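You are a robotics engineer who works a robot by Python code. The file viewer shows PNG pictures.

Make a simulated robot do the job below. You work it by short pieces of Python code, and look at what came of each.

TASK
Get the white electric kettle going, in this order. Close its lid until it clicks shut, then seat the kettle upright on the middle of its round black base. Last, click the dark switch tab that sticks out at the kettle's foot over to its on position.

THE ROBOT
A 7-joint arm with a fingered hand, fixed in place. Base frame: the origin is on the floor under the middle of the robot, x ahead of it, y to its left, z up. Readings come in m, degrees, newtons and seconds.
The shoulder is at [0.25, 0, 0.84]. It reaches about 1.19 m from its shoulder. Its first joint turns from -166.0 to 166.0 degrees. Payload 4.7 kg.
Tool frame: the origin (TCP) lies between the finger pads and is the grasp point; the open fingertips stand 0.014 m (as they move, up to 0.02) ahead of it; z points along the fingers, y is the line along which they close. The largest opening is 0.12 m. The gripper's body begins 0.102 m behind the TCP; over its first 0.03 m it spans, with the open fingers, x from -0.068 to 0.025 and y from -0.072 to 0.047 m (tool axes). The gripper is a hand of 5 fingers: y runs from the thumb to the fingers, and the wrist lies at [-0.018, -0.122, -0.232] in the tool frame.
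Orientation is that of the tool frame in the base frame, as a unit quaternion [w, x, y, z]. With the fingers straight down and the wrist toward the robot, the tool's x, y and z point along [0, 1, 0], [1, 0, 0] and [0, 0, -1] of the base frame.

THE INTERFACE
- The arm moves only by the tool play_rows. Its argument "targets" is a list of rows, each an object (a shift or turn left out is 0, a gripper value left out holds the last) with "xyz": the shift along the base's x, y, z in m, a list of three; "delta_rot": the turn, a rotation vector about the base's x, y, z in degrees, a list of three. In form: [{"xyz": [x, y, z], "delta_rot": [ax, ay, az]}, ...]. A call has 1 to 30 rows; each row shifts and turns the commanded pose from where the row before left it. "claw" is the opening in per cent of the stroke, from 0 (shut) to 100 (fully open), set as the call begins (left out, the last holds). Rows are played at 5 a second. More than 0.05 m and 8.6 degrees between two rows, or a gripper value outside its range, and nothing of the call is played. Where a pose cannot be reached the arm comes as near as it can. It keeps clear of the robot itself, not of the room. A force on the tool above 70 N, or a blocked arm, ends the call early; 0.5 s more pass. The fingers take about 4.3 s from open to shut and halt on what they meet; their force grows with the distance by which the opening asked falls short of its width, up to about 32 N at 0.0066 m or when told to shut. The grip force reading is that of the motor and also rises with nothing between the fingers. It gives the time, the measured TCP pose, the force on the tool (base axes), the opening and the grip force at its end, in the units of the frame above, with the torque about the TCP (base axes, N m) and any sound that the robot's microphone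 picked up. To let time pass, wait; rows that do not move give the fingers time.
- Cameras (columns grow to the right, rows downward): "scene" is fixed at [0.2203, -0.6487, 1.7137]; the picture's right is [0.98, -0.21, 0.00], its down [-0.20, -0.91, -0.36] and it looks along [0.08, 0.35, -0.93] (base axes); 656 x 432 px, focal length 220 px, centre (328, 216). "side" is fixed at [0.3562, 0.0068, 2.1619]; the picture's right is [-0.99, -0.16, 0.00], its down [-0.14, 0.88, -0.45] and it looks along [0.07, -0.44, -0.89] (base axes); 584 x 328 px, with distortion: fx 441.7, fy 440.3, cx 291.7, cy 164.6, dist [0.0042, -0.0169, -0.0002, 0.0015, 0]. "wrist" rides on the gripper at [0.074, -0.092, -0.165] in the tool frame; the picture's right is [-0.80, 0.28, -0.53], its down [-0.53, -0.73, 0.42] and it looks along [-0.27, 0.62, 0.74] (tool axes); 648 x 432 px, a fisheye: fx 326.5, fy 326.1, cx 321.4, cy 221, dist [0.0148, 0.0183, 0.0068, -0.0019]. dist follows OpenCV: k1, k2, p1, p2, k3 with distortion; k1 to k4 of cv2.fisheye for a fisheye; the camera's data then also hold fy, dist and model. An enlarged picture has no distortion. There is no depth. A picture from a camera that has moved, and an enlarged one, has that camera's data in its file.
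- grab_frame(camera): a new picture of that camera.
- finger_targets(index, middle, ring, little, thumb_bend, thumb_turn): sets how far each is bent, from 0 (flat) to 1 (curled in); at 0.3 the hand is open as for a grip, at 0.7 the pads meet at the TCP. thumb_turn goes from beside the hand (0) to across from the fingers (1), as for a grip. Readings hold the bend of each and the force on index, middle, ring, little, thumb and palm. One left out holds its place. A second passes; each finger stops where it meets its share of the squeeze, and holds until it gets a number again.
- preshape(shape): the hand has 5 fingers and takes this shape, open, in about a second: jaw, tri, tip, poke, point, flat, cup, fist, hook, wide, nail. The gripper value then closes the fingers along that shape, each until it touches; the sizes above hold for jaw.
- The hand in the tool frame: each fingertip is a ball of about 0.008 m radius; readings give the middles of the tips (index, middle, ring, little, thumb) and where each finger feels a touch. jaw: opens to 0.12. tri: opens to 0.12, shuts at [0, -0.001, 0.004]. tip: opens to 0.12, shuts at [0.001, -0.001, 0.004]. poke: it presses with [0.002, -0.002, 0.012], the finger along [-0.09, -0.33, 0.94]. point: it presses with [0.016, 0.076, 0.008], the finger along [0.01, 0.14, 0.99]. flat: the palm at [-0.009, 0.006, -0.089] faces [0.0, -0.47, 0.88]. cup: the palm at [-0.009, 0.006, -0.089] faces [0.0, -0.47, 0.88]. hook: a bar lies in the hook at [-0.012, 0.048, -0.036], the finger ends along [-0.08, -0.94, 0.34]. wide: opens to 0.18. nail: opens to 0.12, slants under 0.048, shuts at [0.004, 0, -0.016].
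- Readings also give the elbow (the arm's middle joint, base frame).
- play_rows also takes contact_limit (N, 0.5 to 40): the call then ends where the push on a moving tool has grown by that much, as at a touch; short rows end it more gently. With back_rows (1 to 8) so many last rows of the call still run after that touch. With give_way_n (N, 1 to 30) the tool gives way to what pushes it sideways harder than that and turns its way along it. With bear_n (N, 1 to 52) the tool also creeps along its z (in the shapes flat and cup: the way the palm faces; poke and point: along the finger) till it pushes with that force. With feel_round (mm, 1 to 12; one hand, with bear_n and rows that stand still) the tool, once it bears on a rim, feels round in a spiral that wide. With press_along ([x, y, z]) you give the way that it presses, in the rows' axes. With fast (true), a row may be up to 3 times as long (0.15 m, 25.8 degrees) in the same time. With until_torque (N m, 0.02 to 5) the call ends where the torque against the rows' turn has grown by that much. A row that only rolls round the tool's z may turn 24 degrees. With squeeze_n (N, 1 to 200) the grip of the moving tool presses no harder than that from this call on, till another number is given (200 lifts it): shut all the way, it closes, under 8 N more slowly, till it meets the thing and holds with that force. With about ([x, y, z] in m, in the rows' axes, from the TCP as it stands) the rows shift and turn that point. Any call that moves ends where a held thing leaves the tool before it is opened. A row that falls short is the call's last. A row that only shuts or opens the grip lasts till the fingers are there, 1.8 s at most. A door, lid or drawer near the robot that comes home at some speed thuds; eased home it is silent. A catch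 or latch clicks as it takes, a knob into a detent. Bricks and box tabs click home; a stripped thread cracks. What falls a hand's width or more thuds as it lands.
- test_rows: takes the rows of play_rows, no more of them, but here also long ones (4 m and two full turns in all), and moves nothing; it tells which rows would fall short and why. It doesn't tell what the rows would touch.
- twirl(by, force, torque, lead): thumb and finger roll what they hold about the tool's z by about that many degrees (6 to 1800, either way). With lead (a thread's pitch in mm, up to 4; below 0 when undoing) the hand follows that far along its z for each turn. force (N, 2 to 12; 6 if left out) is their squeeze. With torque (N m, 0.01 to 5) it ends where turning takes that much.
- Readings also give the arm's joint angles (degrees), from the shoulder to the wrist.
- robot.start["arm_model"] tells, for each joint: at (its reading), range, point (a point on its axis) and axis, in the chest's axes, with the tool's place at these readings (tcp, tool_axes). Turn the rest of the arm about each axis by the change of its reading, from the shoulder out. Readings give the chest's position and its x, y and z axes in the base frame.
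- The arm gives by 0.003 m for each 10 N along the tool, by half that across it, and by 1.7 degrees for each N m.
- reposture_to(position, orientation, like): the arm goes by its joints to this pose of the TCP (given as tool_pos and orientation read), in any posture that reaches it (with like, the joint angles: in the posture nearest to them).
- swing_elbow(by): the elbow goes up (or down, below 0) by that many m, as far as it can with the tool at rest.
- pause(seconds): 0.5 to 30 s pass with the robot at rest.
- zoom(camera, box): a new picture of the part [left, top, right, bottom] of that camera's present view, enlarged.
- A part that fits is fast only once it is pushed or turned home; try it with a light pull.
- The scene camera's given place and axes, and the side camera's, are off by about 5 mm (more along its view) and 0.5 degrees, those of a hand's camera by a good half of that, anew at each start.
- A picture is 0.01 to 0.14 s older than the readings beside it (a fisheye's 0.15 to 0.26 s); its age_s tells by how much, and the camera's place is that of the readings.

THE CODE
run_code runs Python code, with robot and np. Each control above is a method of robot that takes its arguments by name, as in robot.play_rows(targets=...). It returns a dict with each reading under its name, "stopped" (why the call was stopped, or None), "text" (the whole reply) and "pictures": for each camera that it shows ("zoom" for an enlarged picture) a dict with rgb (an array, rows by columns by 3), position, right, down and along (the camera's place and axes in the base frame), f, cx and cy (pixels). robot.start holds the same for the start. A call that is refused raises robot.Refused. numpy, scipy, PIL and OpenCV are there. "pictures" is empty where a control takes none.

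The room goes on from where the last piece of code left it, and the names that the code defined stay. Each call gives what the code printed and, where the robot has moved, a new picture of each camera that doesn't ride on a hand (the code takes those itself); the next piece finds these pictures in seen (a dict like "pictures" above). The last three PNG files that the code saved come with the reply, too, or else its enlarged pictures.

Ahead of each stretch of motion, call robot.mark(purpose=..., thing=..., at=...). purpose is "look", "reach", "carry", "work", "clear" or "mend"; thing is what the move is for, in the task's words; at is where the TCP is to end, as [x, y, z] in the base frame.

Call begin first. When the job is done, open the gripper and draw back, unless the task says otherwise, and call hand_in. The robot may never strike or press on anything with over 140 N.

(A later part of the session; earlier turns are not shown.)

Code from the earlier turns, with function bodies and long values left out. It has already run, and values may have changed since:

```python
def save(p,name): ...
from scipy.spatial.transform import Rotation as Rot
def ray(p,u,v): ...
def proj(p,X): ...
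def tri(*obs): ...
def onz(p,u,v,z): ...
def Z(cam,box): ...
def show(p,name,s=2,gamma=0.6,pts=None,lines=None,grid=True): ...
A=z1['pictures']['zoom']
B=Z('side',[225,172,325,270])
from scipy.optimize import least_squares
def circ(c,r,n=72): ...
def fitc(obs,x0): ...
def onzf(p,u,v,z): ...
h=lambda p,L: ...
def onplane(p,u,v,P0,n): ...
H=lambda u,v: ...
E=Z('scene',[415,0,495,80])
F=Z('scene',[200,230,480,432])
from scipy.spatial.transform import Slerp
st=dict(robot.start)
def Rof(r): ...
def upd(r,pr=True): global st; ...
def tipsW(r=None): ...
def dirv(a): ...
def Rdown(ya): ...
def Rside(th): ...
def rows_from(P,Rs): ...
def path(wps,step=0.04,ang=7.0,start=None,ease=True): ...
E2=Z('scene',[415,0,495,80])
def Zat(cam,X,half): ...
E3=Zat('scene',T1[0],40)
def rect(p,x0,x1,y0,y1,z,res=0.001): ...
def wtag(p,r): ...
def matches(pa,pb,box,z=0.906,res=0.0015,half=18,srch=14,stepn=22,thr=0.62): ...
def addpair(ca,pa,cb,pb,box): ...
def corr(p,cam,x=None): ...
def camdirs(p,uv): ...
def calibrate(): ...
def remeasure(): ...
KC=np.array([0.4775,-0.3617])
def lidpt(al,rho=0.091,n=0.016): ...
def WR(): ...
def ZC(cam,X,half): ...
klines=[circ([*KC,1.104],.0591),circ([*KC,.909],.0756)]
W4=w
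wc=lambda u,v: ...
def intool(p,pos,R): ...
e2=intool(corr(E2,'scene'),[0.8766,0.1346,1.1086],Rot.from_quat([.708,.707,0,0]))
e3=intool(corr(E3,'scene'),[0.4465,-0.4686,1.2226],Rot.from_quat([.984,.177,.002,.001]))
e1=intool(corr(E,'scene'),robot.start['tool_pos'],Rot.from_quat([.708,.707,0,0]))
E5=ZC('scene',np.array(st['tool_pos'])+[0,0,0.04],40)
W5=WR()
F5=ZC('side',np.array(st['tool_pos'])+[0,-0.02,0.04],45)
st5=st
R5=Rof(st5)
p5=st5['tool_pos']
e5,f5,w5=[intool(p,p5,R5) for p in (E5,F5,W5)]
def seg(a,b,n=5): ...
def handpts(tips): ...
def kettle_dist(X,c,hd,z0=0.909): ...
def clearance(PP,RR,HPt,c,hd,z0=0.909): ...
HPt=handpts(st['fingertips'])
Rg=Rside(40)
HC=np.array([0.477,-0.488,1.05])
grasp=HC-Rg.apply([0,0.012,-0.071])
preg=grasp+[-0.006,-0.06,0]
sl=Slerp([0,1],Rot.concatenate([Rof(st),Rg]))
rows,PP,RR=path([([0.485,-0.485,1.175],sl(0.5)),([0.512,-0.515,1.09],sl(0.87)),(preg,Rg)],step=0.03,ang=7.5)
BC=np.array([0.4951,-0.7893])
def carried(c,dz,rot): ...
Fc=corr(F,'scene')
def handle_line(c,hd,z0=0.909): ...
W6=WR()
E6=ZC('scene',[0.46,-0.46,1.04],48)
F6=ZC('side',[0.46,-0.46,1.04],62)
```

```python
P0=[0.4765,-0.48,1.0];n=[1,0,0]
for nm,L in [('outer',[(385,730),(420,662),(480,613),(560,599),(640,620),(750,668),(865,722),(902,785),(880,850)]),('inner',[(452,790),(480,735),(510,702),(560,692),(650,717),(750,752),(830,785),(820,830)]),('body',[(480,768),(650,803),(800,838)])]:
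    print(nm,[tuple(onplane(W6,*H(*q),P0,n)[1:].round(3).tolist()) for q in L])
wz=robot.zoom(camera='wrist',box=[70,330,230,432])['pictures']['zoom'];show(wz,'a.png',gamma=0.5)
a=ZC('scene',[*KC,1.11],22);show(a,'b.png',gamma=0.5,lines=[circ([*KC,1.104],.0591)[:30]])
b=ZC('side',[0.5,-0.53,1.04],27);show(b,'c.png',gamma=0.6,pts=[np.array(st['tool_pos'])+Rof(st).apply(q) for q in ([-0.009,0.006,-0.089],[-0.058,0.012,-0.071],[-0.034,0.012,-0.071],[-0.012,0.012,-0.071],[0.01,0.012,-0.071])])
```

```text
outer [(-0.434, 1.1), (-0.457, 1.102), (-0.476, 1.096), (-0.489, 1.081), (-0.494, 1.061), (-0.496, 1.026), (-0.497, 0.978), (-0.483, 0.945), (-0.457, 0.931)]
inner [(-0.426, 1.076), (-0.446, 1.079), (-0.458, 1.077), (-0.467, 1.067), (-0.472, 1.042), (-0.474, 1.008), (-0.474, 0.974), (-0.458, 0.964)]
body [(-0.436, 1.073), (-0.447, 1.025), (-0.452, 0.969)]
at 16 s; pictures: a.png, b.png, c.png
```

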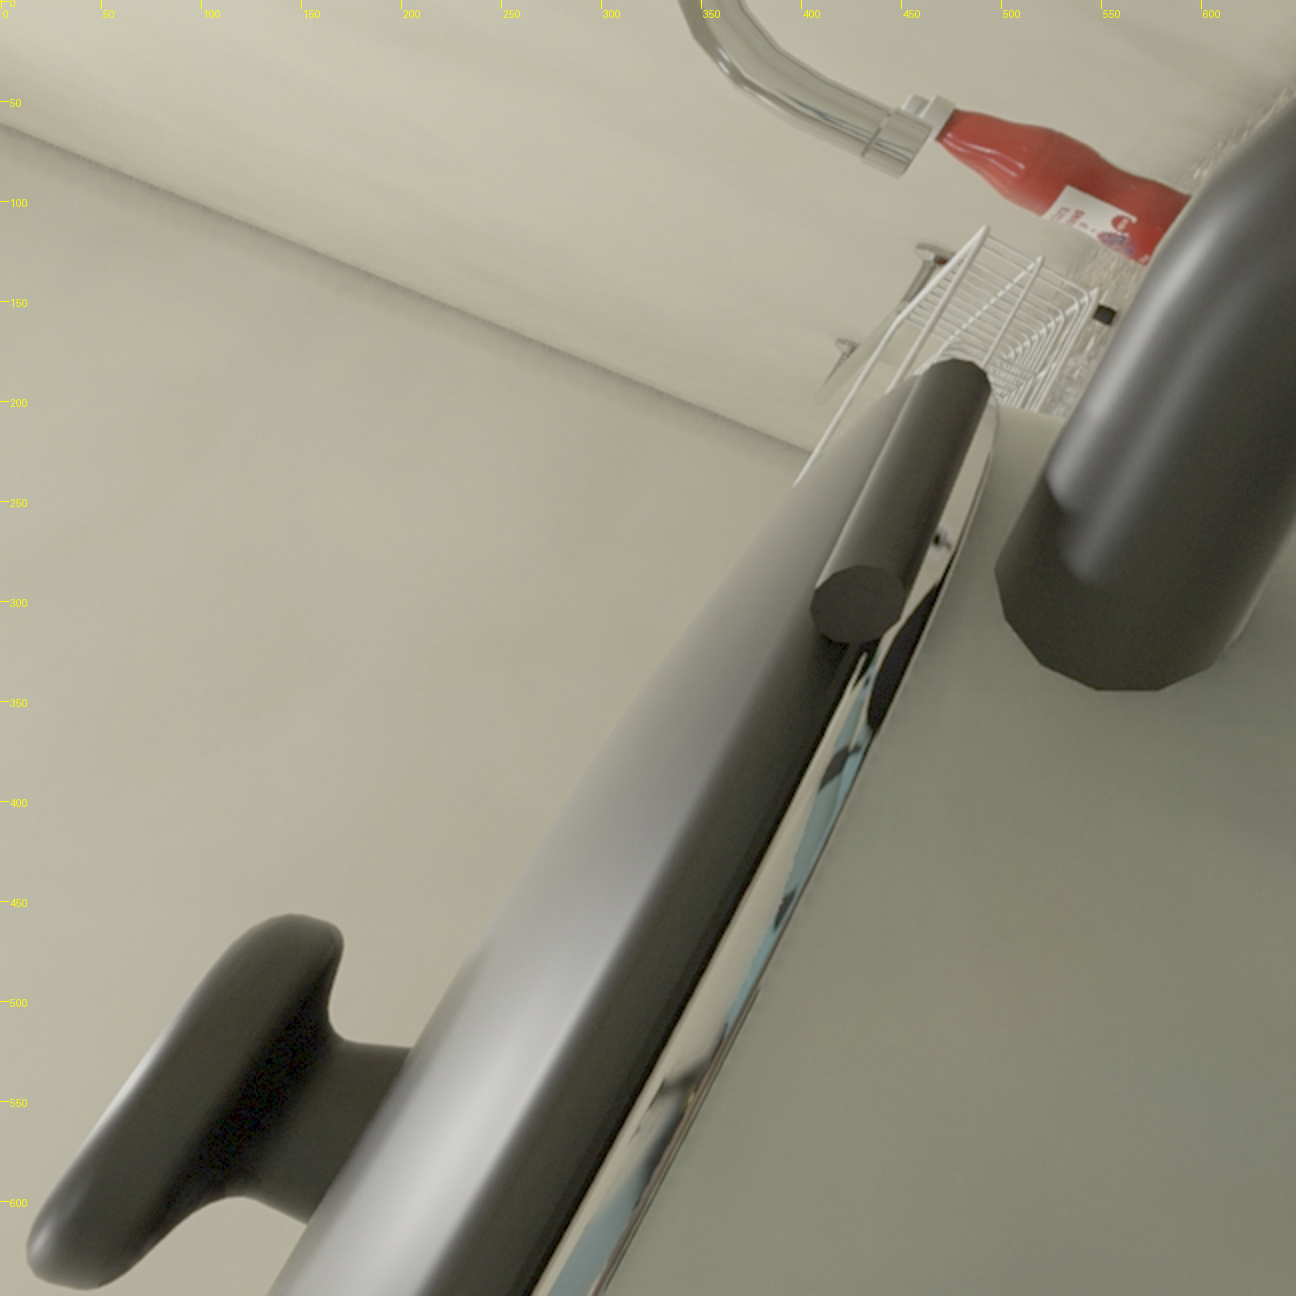

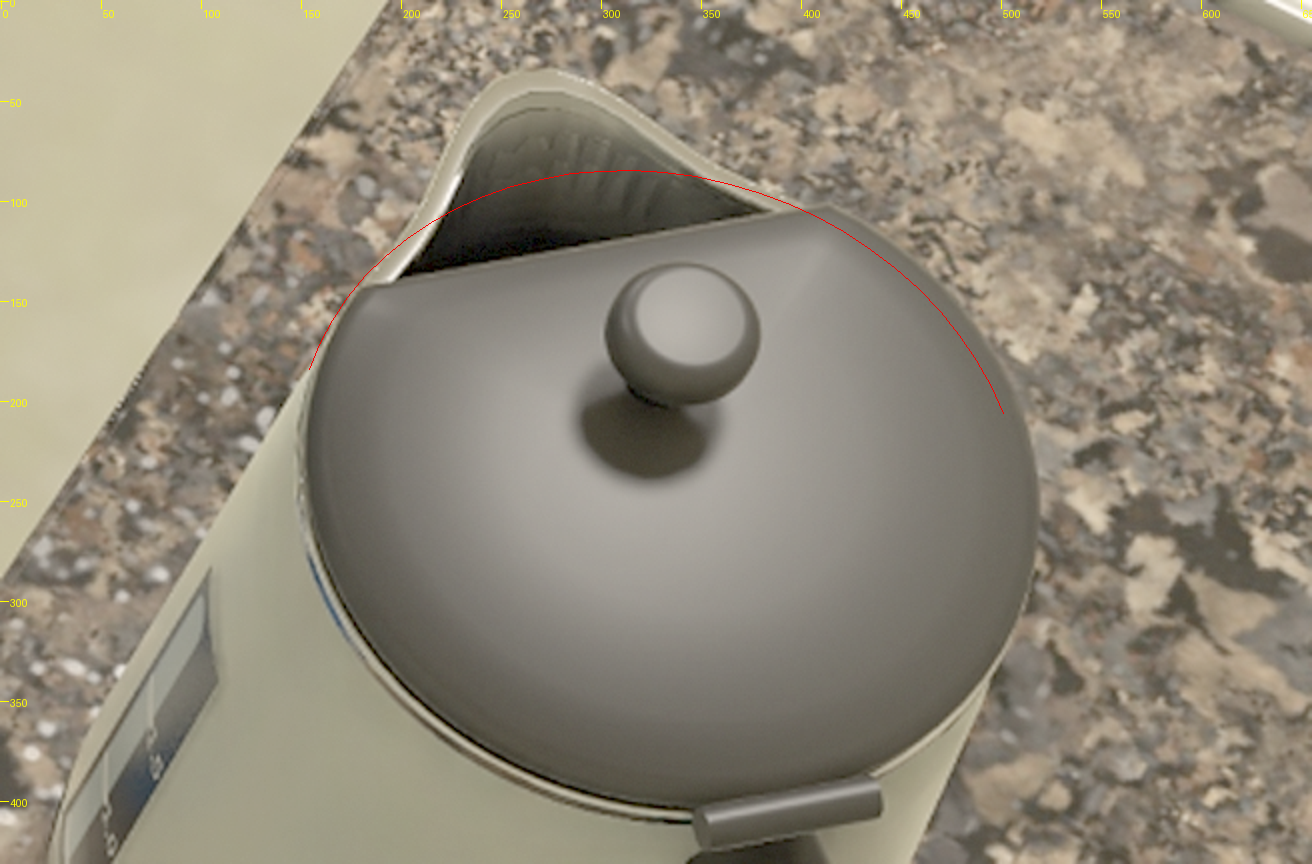

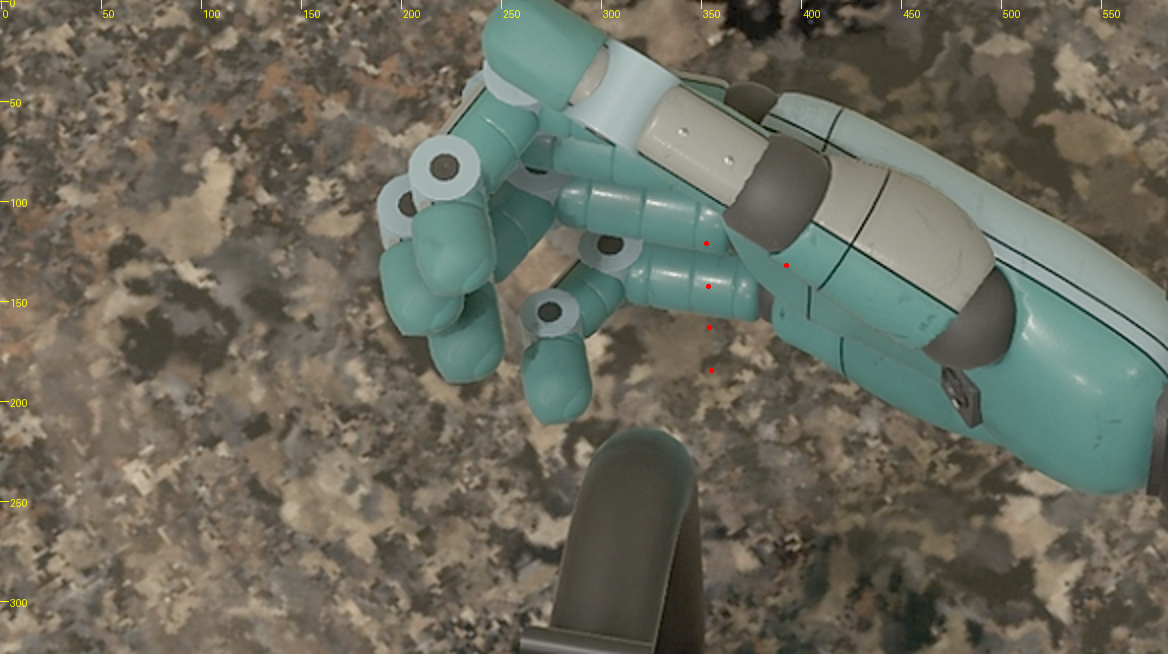

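```python
HC=np.array([0.4765,-0.484,1.046])
grasp=HC-Rg.apply([0,0.011,-0.068])
rows,PP,RR=path([(grasp,Rg)],step=0.013)
robot.mark(purpose='reach',thing='kettle handle',at=grasp.tolist())
upd(robot.play_rows(targets=rows))
if np.linalg.norm(st['wrist_force'])<3:
    upd(robot.play_rows(targets=[{'xyz':[0,0,0]}],claw=0))
def handle_line(c,hd,z0=0.909):
    u=dirv(hd);C0=np.array([*c,z0]);up=np.array([0,0,1.])
    return [C0+u*a+up*b for a,b in [(0.06,0.179),(0.095,0.181),(0.109,0.175),(0.118,0.16),(0.122,0.13),(0.124,0.065),(0.118,0.05),(0.10,0.042),(0.075,0.038)]]
W7=WR();show(W7,'a.png',lines=klines+[handle_line(KC,-90.5)],pts=tipsW())
E7=ZC('scene',[0.46,-0.42,1.04],42);show(E7,'b.png',lines=klines+[handle_line(KC,-90.5)],pts=tipsW())
F7=ZC('side',[0.48,-0.45,1.06],35);show(F7,'c.png',lines=klines+[handle_line(KC,-90.5)],pts=tipsW())
```

```text
t: 18.2
tool_pos: [0.5196, -0.4332, 1.0438]
orientation: [-0.244, 0.664, 0.242, 0.664]
wrist_force: [0.1, -3.5, 2.8]
wrist_torque: [-0.02, 0.1, 0.08]
grip_width: 0.0399
finger_force: 0.1
shape: hook
bend: [0.59, 0.52, 0.57, 0.67, 0.79, 0.13]
finger forces: [0.0, 0.0, 0.0, 0.0, 3.9, 0.0]
fingertips: [[0.0099, 0.0392, -0.0205], [-0.0127, 0.0443, -0.0118], [-0.033, 0.037, -0.0194], [-0.0557, 0.0256, -0.0358], [0.0584, 0.0577, -0.0498]]
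touch: [-, -, -, -, [0.0369, 0.0104, -0.0705]]
joint angles: [88.4, -1.6, 27.8, 105.7, 88.9, 91.2, -41.8]
elbow: [0.2545, -0.1411, 1.2841]
joints allow a turn about the tool's z of: [120.0, -50.0]
chest position: [0.2497, -0.0008, 0.8392]
chest axes: [[1.0, -0.0002, 0.0], [0.0002, 1.0, 0.0002], [0.0, -0.0002, 1.0]]
at 18 s; pictures: scene, side, a.png, b.png, c.png
```

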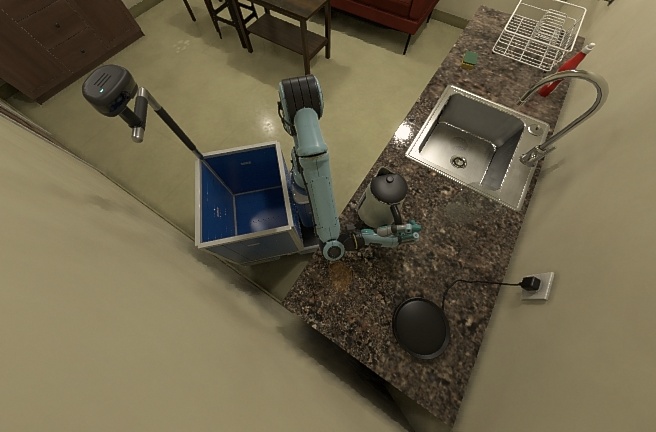

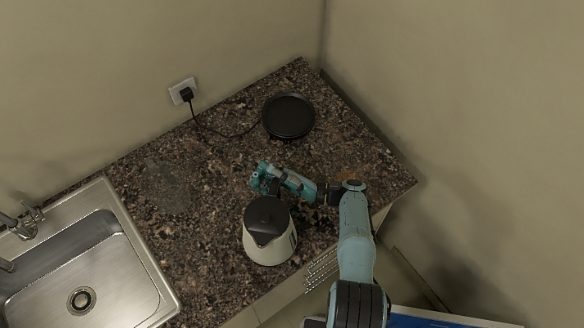

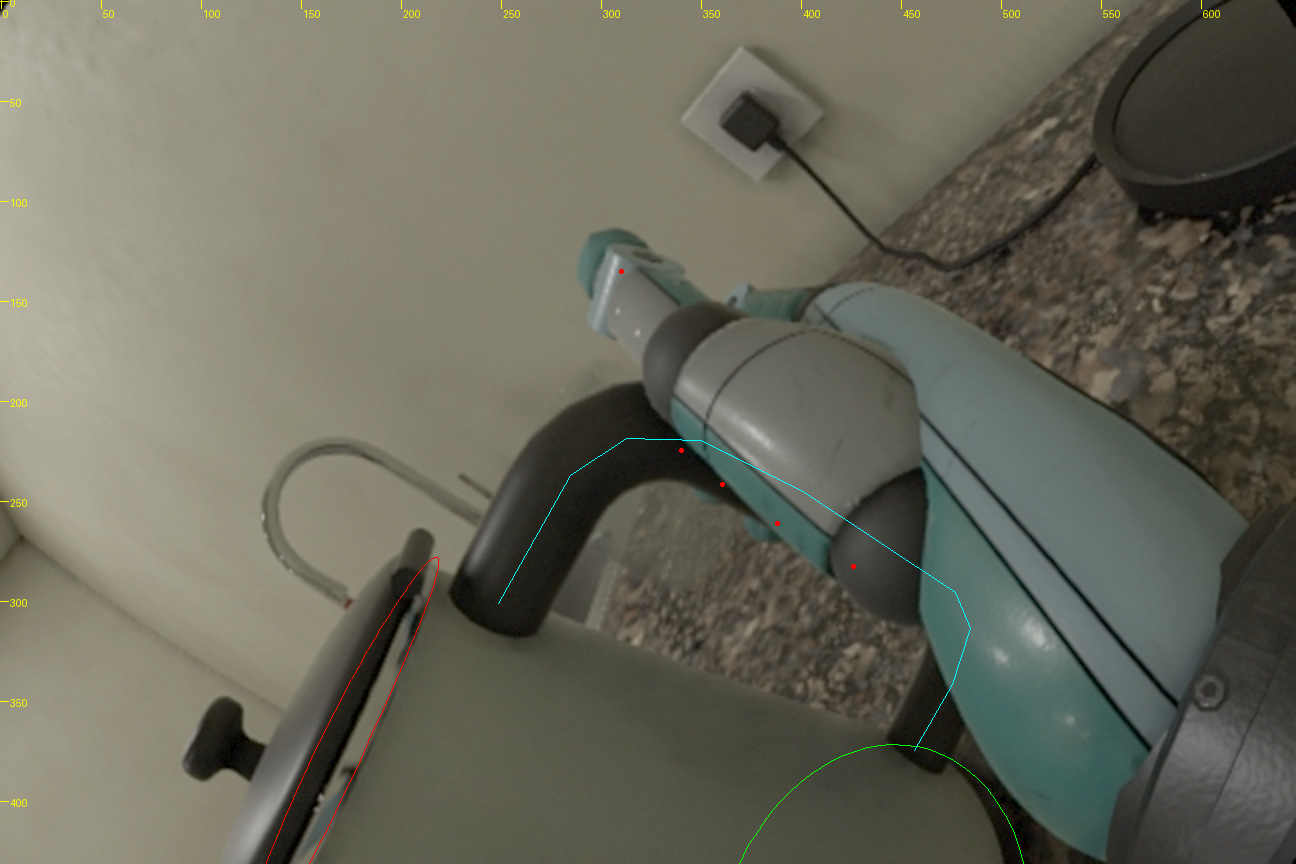

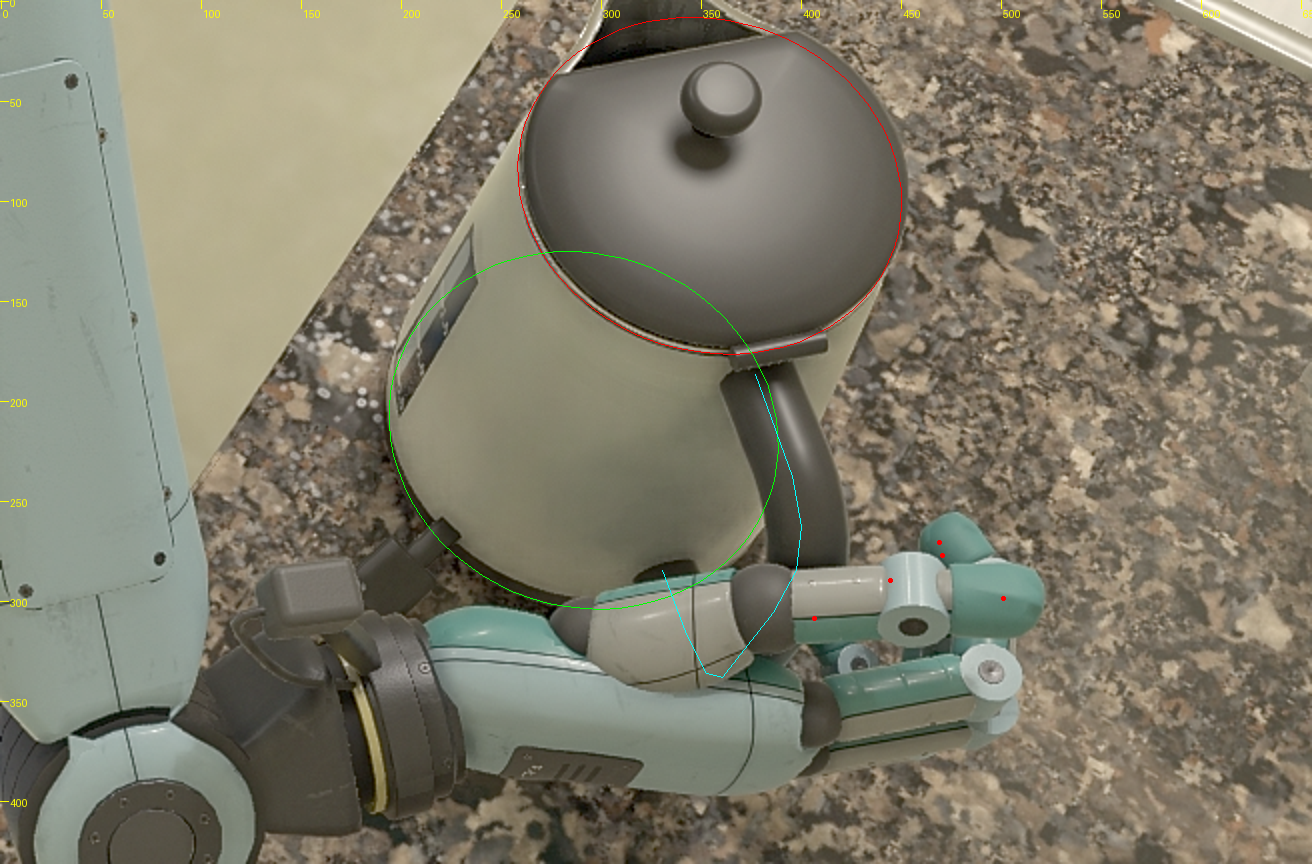

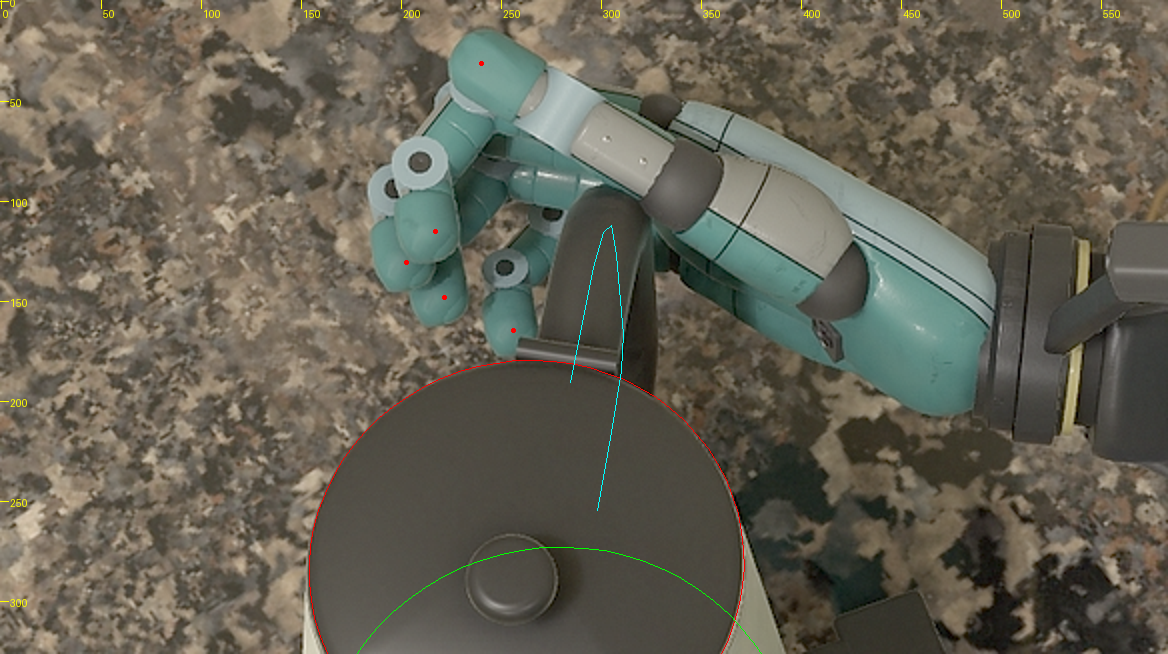

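```python
upd(robot.play_rows(targets=[{'xyz':[0,0,0]}],claw=0))
W7=WR();show(W7,'a.png',lines=klines+[handle_line(KC,-90.5)],pts=tipsW())
E7=ZC('scene',[0.46,-0.42,1.04],42);show(E7,'b.png',lines=klines+[handle_line(KC,-90.5)],pts=tipsW())
F7=ZC('side',[0.48,-0.45,1.06],35);show(F7,'c.png',lines=klines+[handle_line(KC,-90.5)],pts=tipsW())
```

```text
t: 20.4
tool_pos: [0.5211, -0.4312, 1.0445]
orientation: [-0.245, 0.658, 0.241, 0.67]
wrist_force: [1.5, 0.4, 3.2]
mean force: [0.3, -1.37, 2.21]
wrist_torque: [0.34, -0.54, 0.04]
grip_width: 0.0116
finger_force: 32.9
shape: hook
bend: [0.87, 0.89, 0.88, 0.82, 0.79, 0.12]
finger forces: [7.0, 6.9, 4.3, 1.0, 19.1, 0.1]
fingertips: [[0.0086, 0.0064, -0.0493], [-0.0124, 0.0029, -0.0512], [-0.0335, 0.0006, -0.0541], [-0.0532, 0.0024, -0.0538], [0.0601, 0.0573, -0.0511]]
touch: [[0.0091, 0.0068, -0.0545], [-0.0114, 0.0059, -0.0568], [-0.0323, 0.0037, -0.0585], [-0.0516, 0.0061, -0.0596], [0.0338, 0.0049, -0.0753]]
joint angles: [88.2, -1.5, 28.0, 105.9, 89.6, 91.7, -41.8]
elbow: [0.254, -0.1403, 1.2864]
joints allow a turn about the tool's z of: [120.0, -50.0]
chest position: [0.2498, -0.0006, 0.8392]
chest axes: [[1.0, 0.0, -0.0001], [0.0, 1.0, 0.0001], [0.0001, -0.0001, 1.0]]
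at 20 s; pictures: scene, side, a.png, b.png, c.png
```

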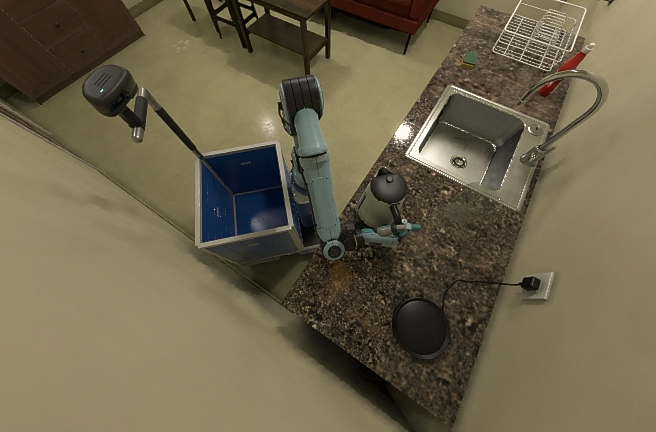

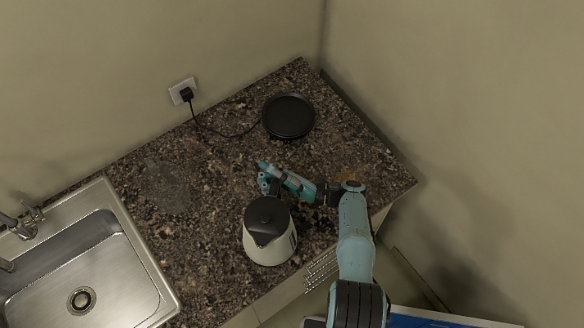

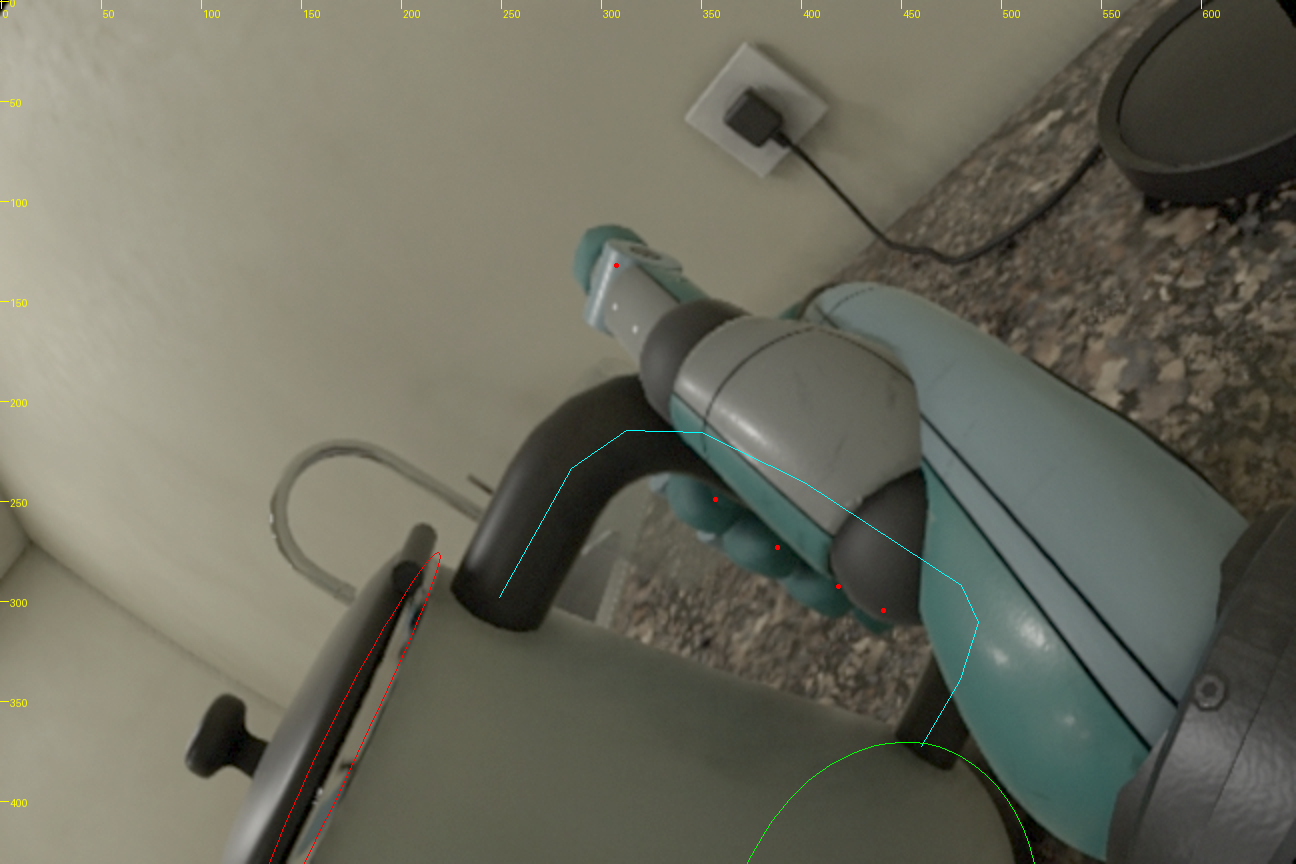

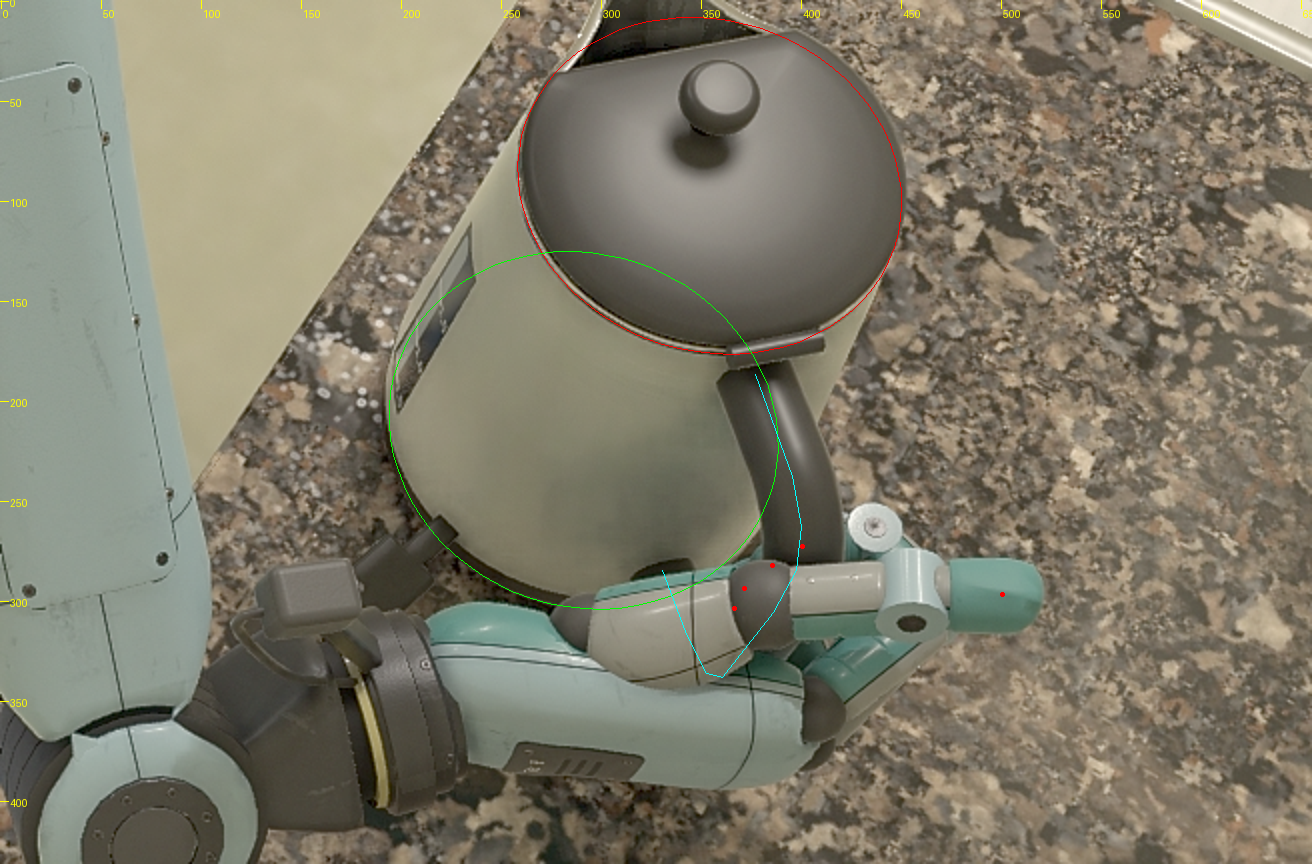

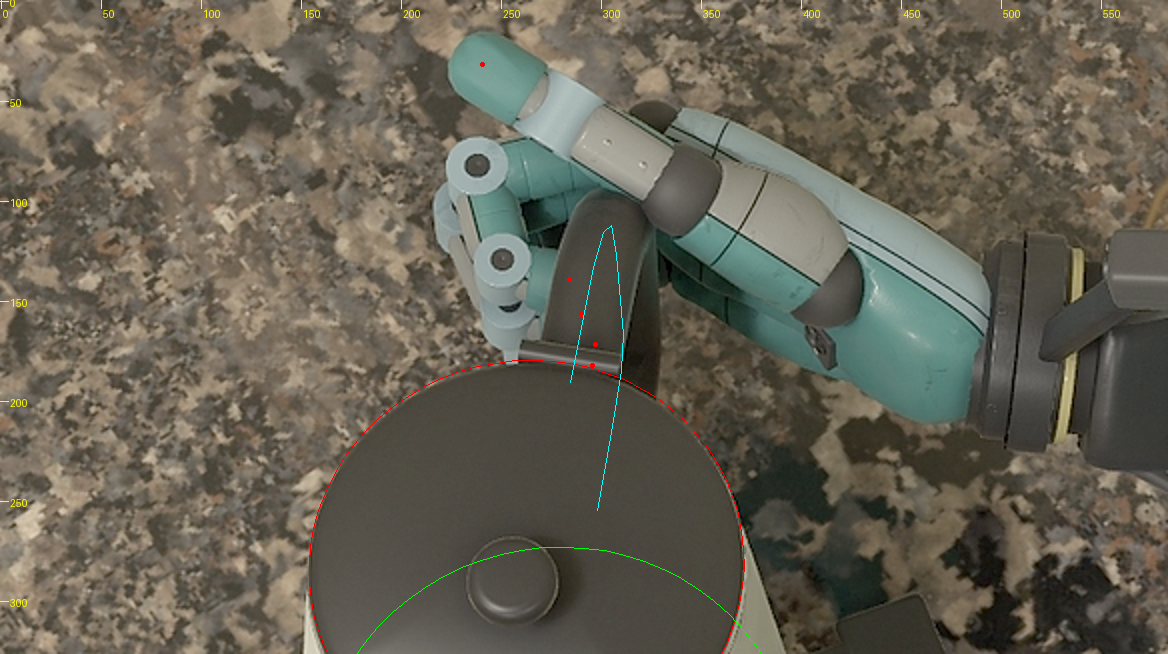

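```python
st7=st
robot.mark(purpose='carry',thing='kettle',at=carried(BC,0.016,-70)[0].tolist())
upd(robot.play_rows(targets=[{'xyz':[0,0,d]} for d in (0.003,0.004,0.005,0.006,0.007,0.007,0.005,0.003)]))
def klines_at(c,hd,z0): return [circ([*c,z0+0.195],.0591),circ([*c,z0],.0756),handle_line(c,hd,z0)]
dz=st['tool_pos'][2]-st7['tool_pos'][2]
L=klines_at(KC,-90.5,0.909+dz)
W8=WR();show(W8,'a.png',lines=L,pts=tipsW())
E8=ZC('scene',[0.46,-0.40,1.07],46);show(E8,'b.png',lines=L,pts=tipsW())
F8=ZC('side',[0.48,-0.41,1.06],70);show(F8,'c.png',lines=L,pts=tipsW())
```

```text
t: 22.7
tool_pos: [0.5208, -0.4329, 1.0856]
orientation: [-0.24, 0.662, 0.243, 0.667]
wrist_force: [0.3, 0.1, -10.7]
wrist_torque: [-0.33, -0.7, -0.1]
grip_width: 0.0073
finger_force: 32.1
shape: hook
bend: [0.91, 0.93, 0.94, 0.84, 0.79, 0.13]
finger forces: [4.5, 10.2, 13.3, 20.0, 5.5, 0.0]
fingertips: [[0.008, 0.0005, -0.0545], [-0.0119, -0.0034, -0.0559], [-0.0334, -0.0084, -0.0642], [-0.053, 0.0017, -0.0567], [0.059, 0.0567, -0.0506]]
touch: [[0.0071, -0.0015, -0.0601], [-0.0109, -0.0025, -0.0623], [-0.0308, -0.0049, -0.0662], [-0.0579, 0.0231, -0.0819], [0.0281, -0.004, -0.0799]]
joint angles: [88.4, -3.4, 25.6, 104.8, 89.6, 91.4, -37.2]
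elbow: [0.2532, -0.1157, 1.2936]
joints allow a turn about the tool's z of: [110.0, -50.0]
chest position: [0.2499, -0.0008, 0.8392]
chest axes: [[1.0, 0.0, -0.0003], [0.0, 1.0, 0.0003], [0.0003, -0.0003, 1.0]]
at 23 s; pictures: scene, side, a.png, b.png, c.png
```

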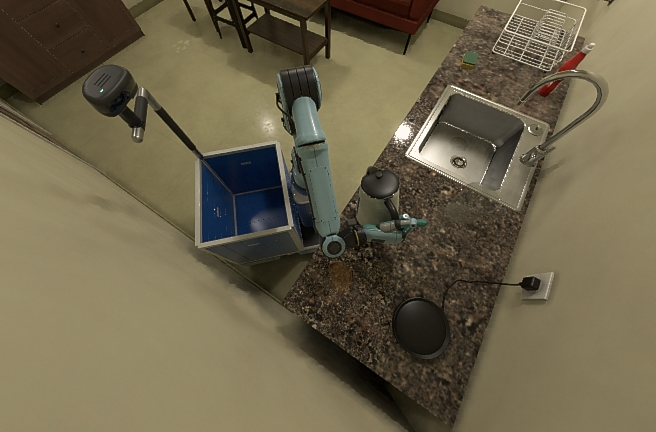

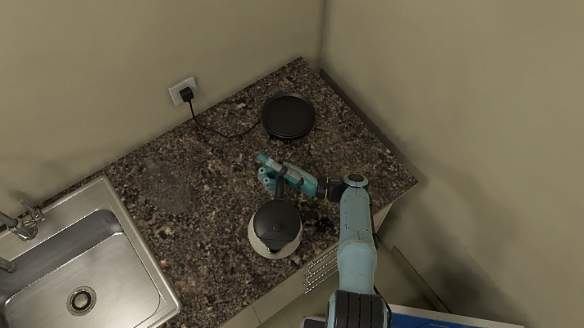

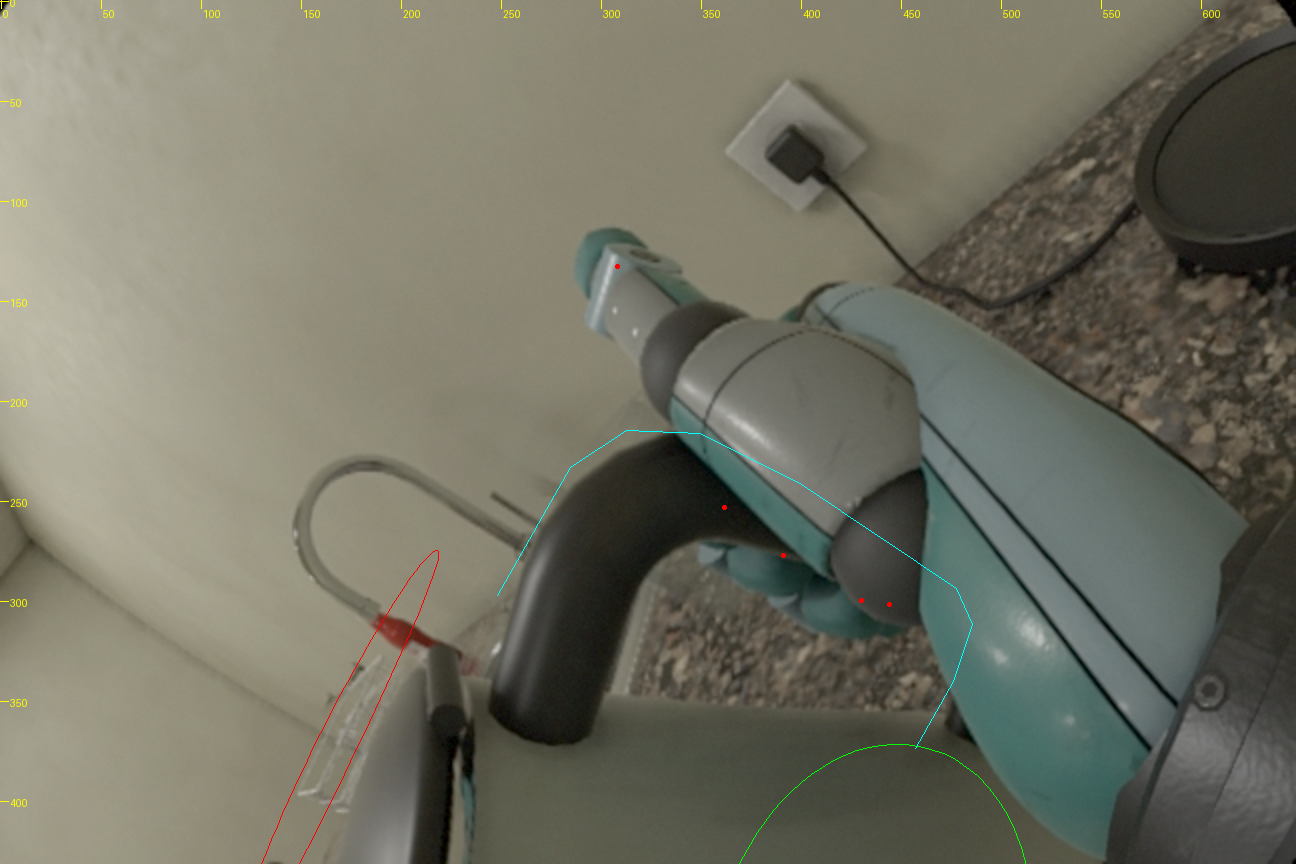

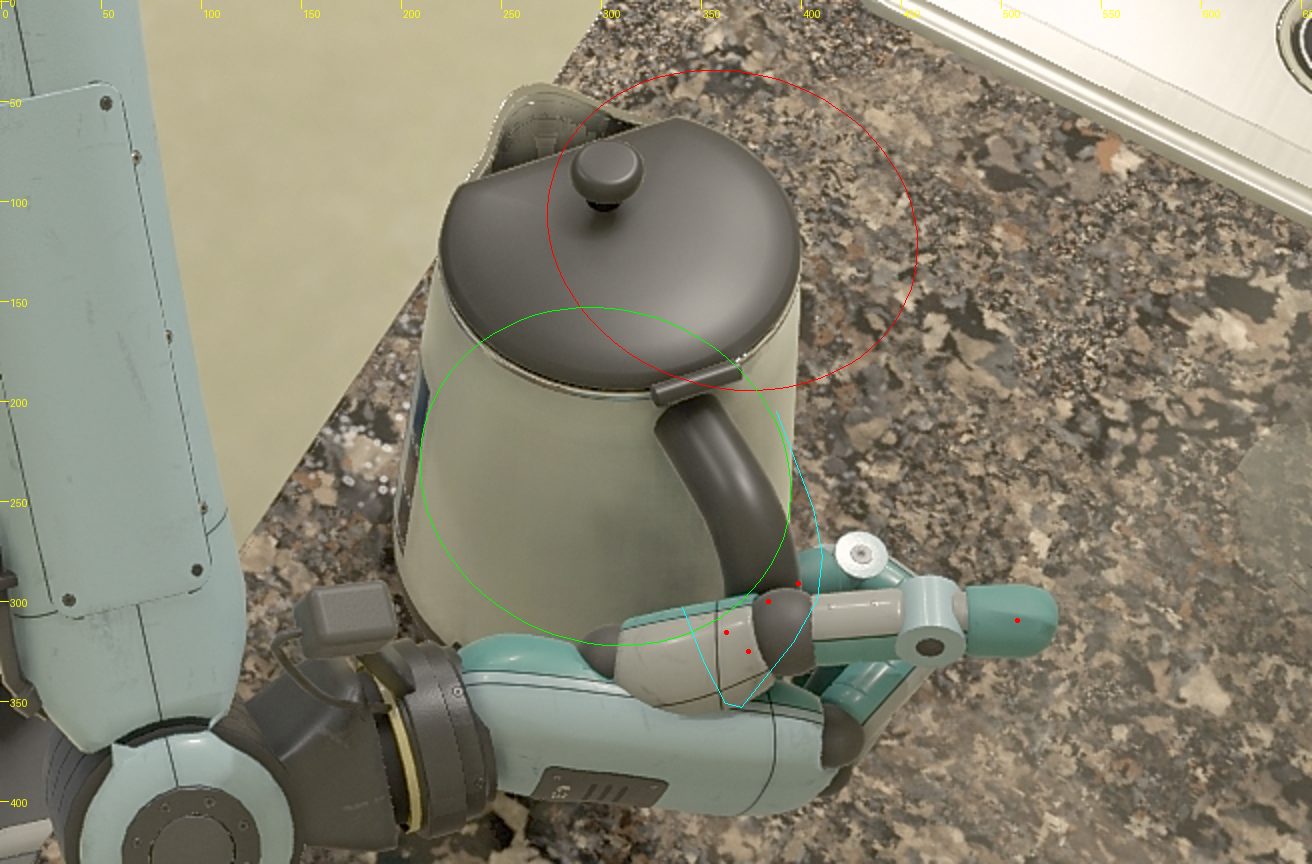

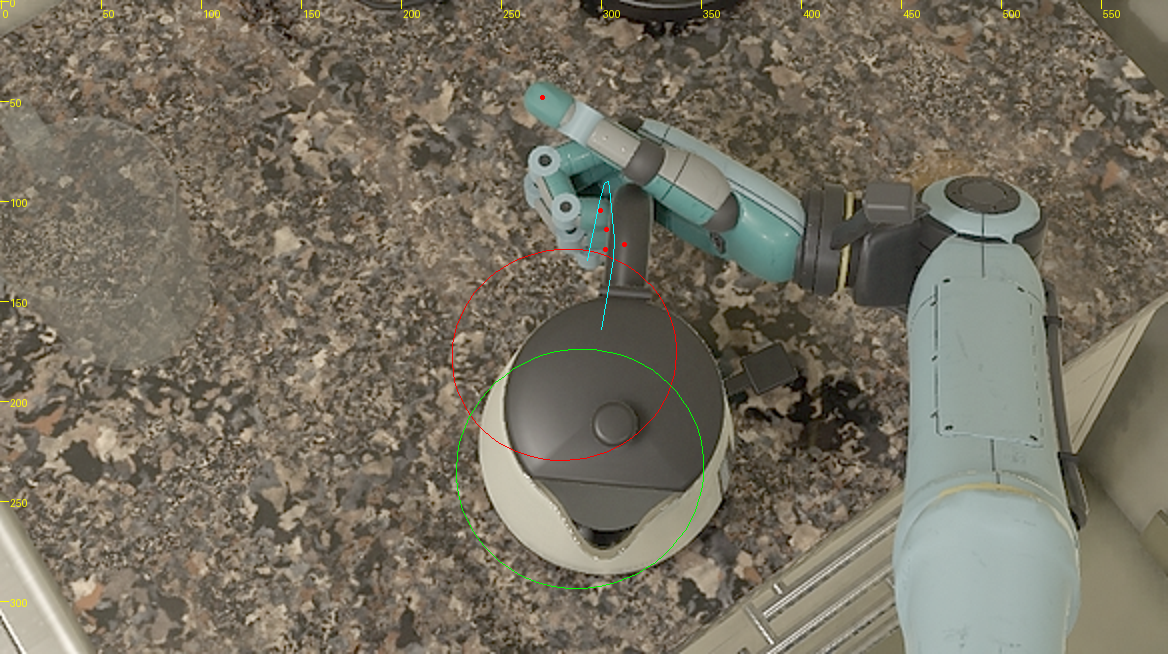

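```python
K0=np.array([*KC,0.909])
Acor,Bcor=corr(A,'scene'),corr(B,'side')
KM={}
def km(n,*o):
    X,e=tri(*o);KM[n]=X-K0;print(n,KM[n].round(4),e)
km('knob',(a,*H(683,334)),(F6,*H(500,461)),(W6,*H(186,858)))
km('cL',(a,*H(358,287)),(F6,*H(574,546)),(W4,*wc(528,772)))
km('cR',(a,*H(824,207)),(F6,*H(407,518)),(W4,*wc(178,378)))
km('hL',(a,*H(702,831)),(F6,*H(562,339)),(W6,*H(322,786)))
km('hR',(a,*H(879,796)),(F6,*H(505,331)),(W6,*H(346,722)))
km('spout',(a,*H(536,70)),(F6,*H(477,614)))
for n,u,v in [('t1',(296,690),(831,368)),('t2',(338,735),(808,320)),('t3',(345,646),(775,390)),('t4',(388,688),(752,342))]:
    km(n,(Acor,*H(*u)),(Bcor,*H(*v)))
def fitpose(obs,x0):
    def res(x):
        Rk=Rot.from_rotvec(x[3:]);o=[]
        for p,n,u,v in obs:
            X=x[:3]+Rk.apply(KM[n]);oo,d=ray(p,*H(u,v));o+=list((X-oo)-d*((X-oo)@d))
        return np.array(o)
    s=least_squares(res,x0);Rk=Rot.from_rotvec(s.x[3:]);up=Rk.apply([0,0,1]);hd=Rk.apply([0,-1,0])
    tilt=np.degrees(np.arccos(up[2]))
    print('foot',s.x[:3].round(4),'up',up.round(3),'tilt',tilt.round(1),'handle dir',np.degrees(np.arctan2(hd[1],hd[0])).round(1),'lowest',(s.x[2]-0.0756*np.sin(np.radians(tilt))).round(4),'res',np.abs(s.fun).max().round(4))
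    return s.x[:3],Rk
KL=[np.array(l)-K0 for l in klines_at(KC,-90.5,0.909)]
def kl(pk,Rk): return [pk+Rk.apply(l) for l in KL]
pk,Rk=fitpose([(E8,'knob',607,172),(E8,'cL',460,185),(E8,'cR',676,117),(E8,'hL',657,398),(E8,'hR',739,369),(E8,'spout',533,85),
 (F8,'knob',614,424),(F8,'cL',684,489),(F8,'cR',528,476),(F8,'hL',657,294),(F8,'hR',605,290),(F8,'spout',600,558),(F8,'t1',797,377),(F8,'t2',779,340),(F8,'t3',757,396),(F8,'t4',742,358),(W8,'hL',447,722),(W8,'hR',441,655)],np.r_[K0,0,0,0])
pt,Rt=np.array(st['tool_pos']),Rof(st)
print('handle in tool',Rt.inv().apply(kl(pk,Rk)[2]-pt).round(4))
print('load line',pt[:2]+np.array([0.7/-10.7,-0.33/-10.7]))
show(E8,'b.png',lines=kl(pk,Rk));show(F8,'c.png',lines=kl(pk,Rk))
```

```text
knob [0.0009 0.012  0.2222] [0.0005, 0.0016, 0.0015]
cL [-0.0386  0.0428  0.1994] [0.0004, 0.0017, 0.0017]
cR [0.0412 0.0417 0.1992] [0.0002, 0.0012, 0.0013]
hL [-0.0158 -0.0612  0.1999] [0.0022, 0.0002, 0.0023]
hR [ 0.0132 -0.0613  0.1994] [0.0022, 0.0004, 0.0019]
spout [0.0015 0.0793 0.1967] [0.0021, 0.0021]
t1 [-0.1153 -0.0506  0.0238] [0.0007, 0.0007]
t2 [-0.1028 -0.0716  0.0213] [0.0001, 0.0001]
t3 [-0.0922 -0.0368  0.024 ] [0.0012, 0.0012]
t4 [-0.0794 -0.0572  0.0227] [0.0007, 0.0007]
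foot [ 0.4674 -0.3848  0.9256] up [-0.095  0.191  0.977] tilt 12.3 handle dir -85.3 lowest 0.9095 res 0.0027
handle in tool [[ 0.0273 -0.0604 -0.0354]
 [ 0.0362 -0.033  -0.0553]
 [ 0.033  -0.0206 -0.0637]
 [ 0.0201 -0.0104 -0.0696]
 [-0.0084 -0.0012 -0.0736]
 [-0.0716  0.0135 -0.0783]
 [-0.0875  0.0117 -0.0757]
 [-0.0988 -0.001  -0.0658]
 [-0.1076 -0.0201 -0.0517]]
load line [ 0.45537944 -0.40205888]
at 23 s; pictures: b.png, c.png
```

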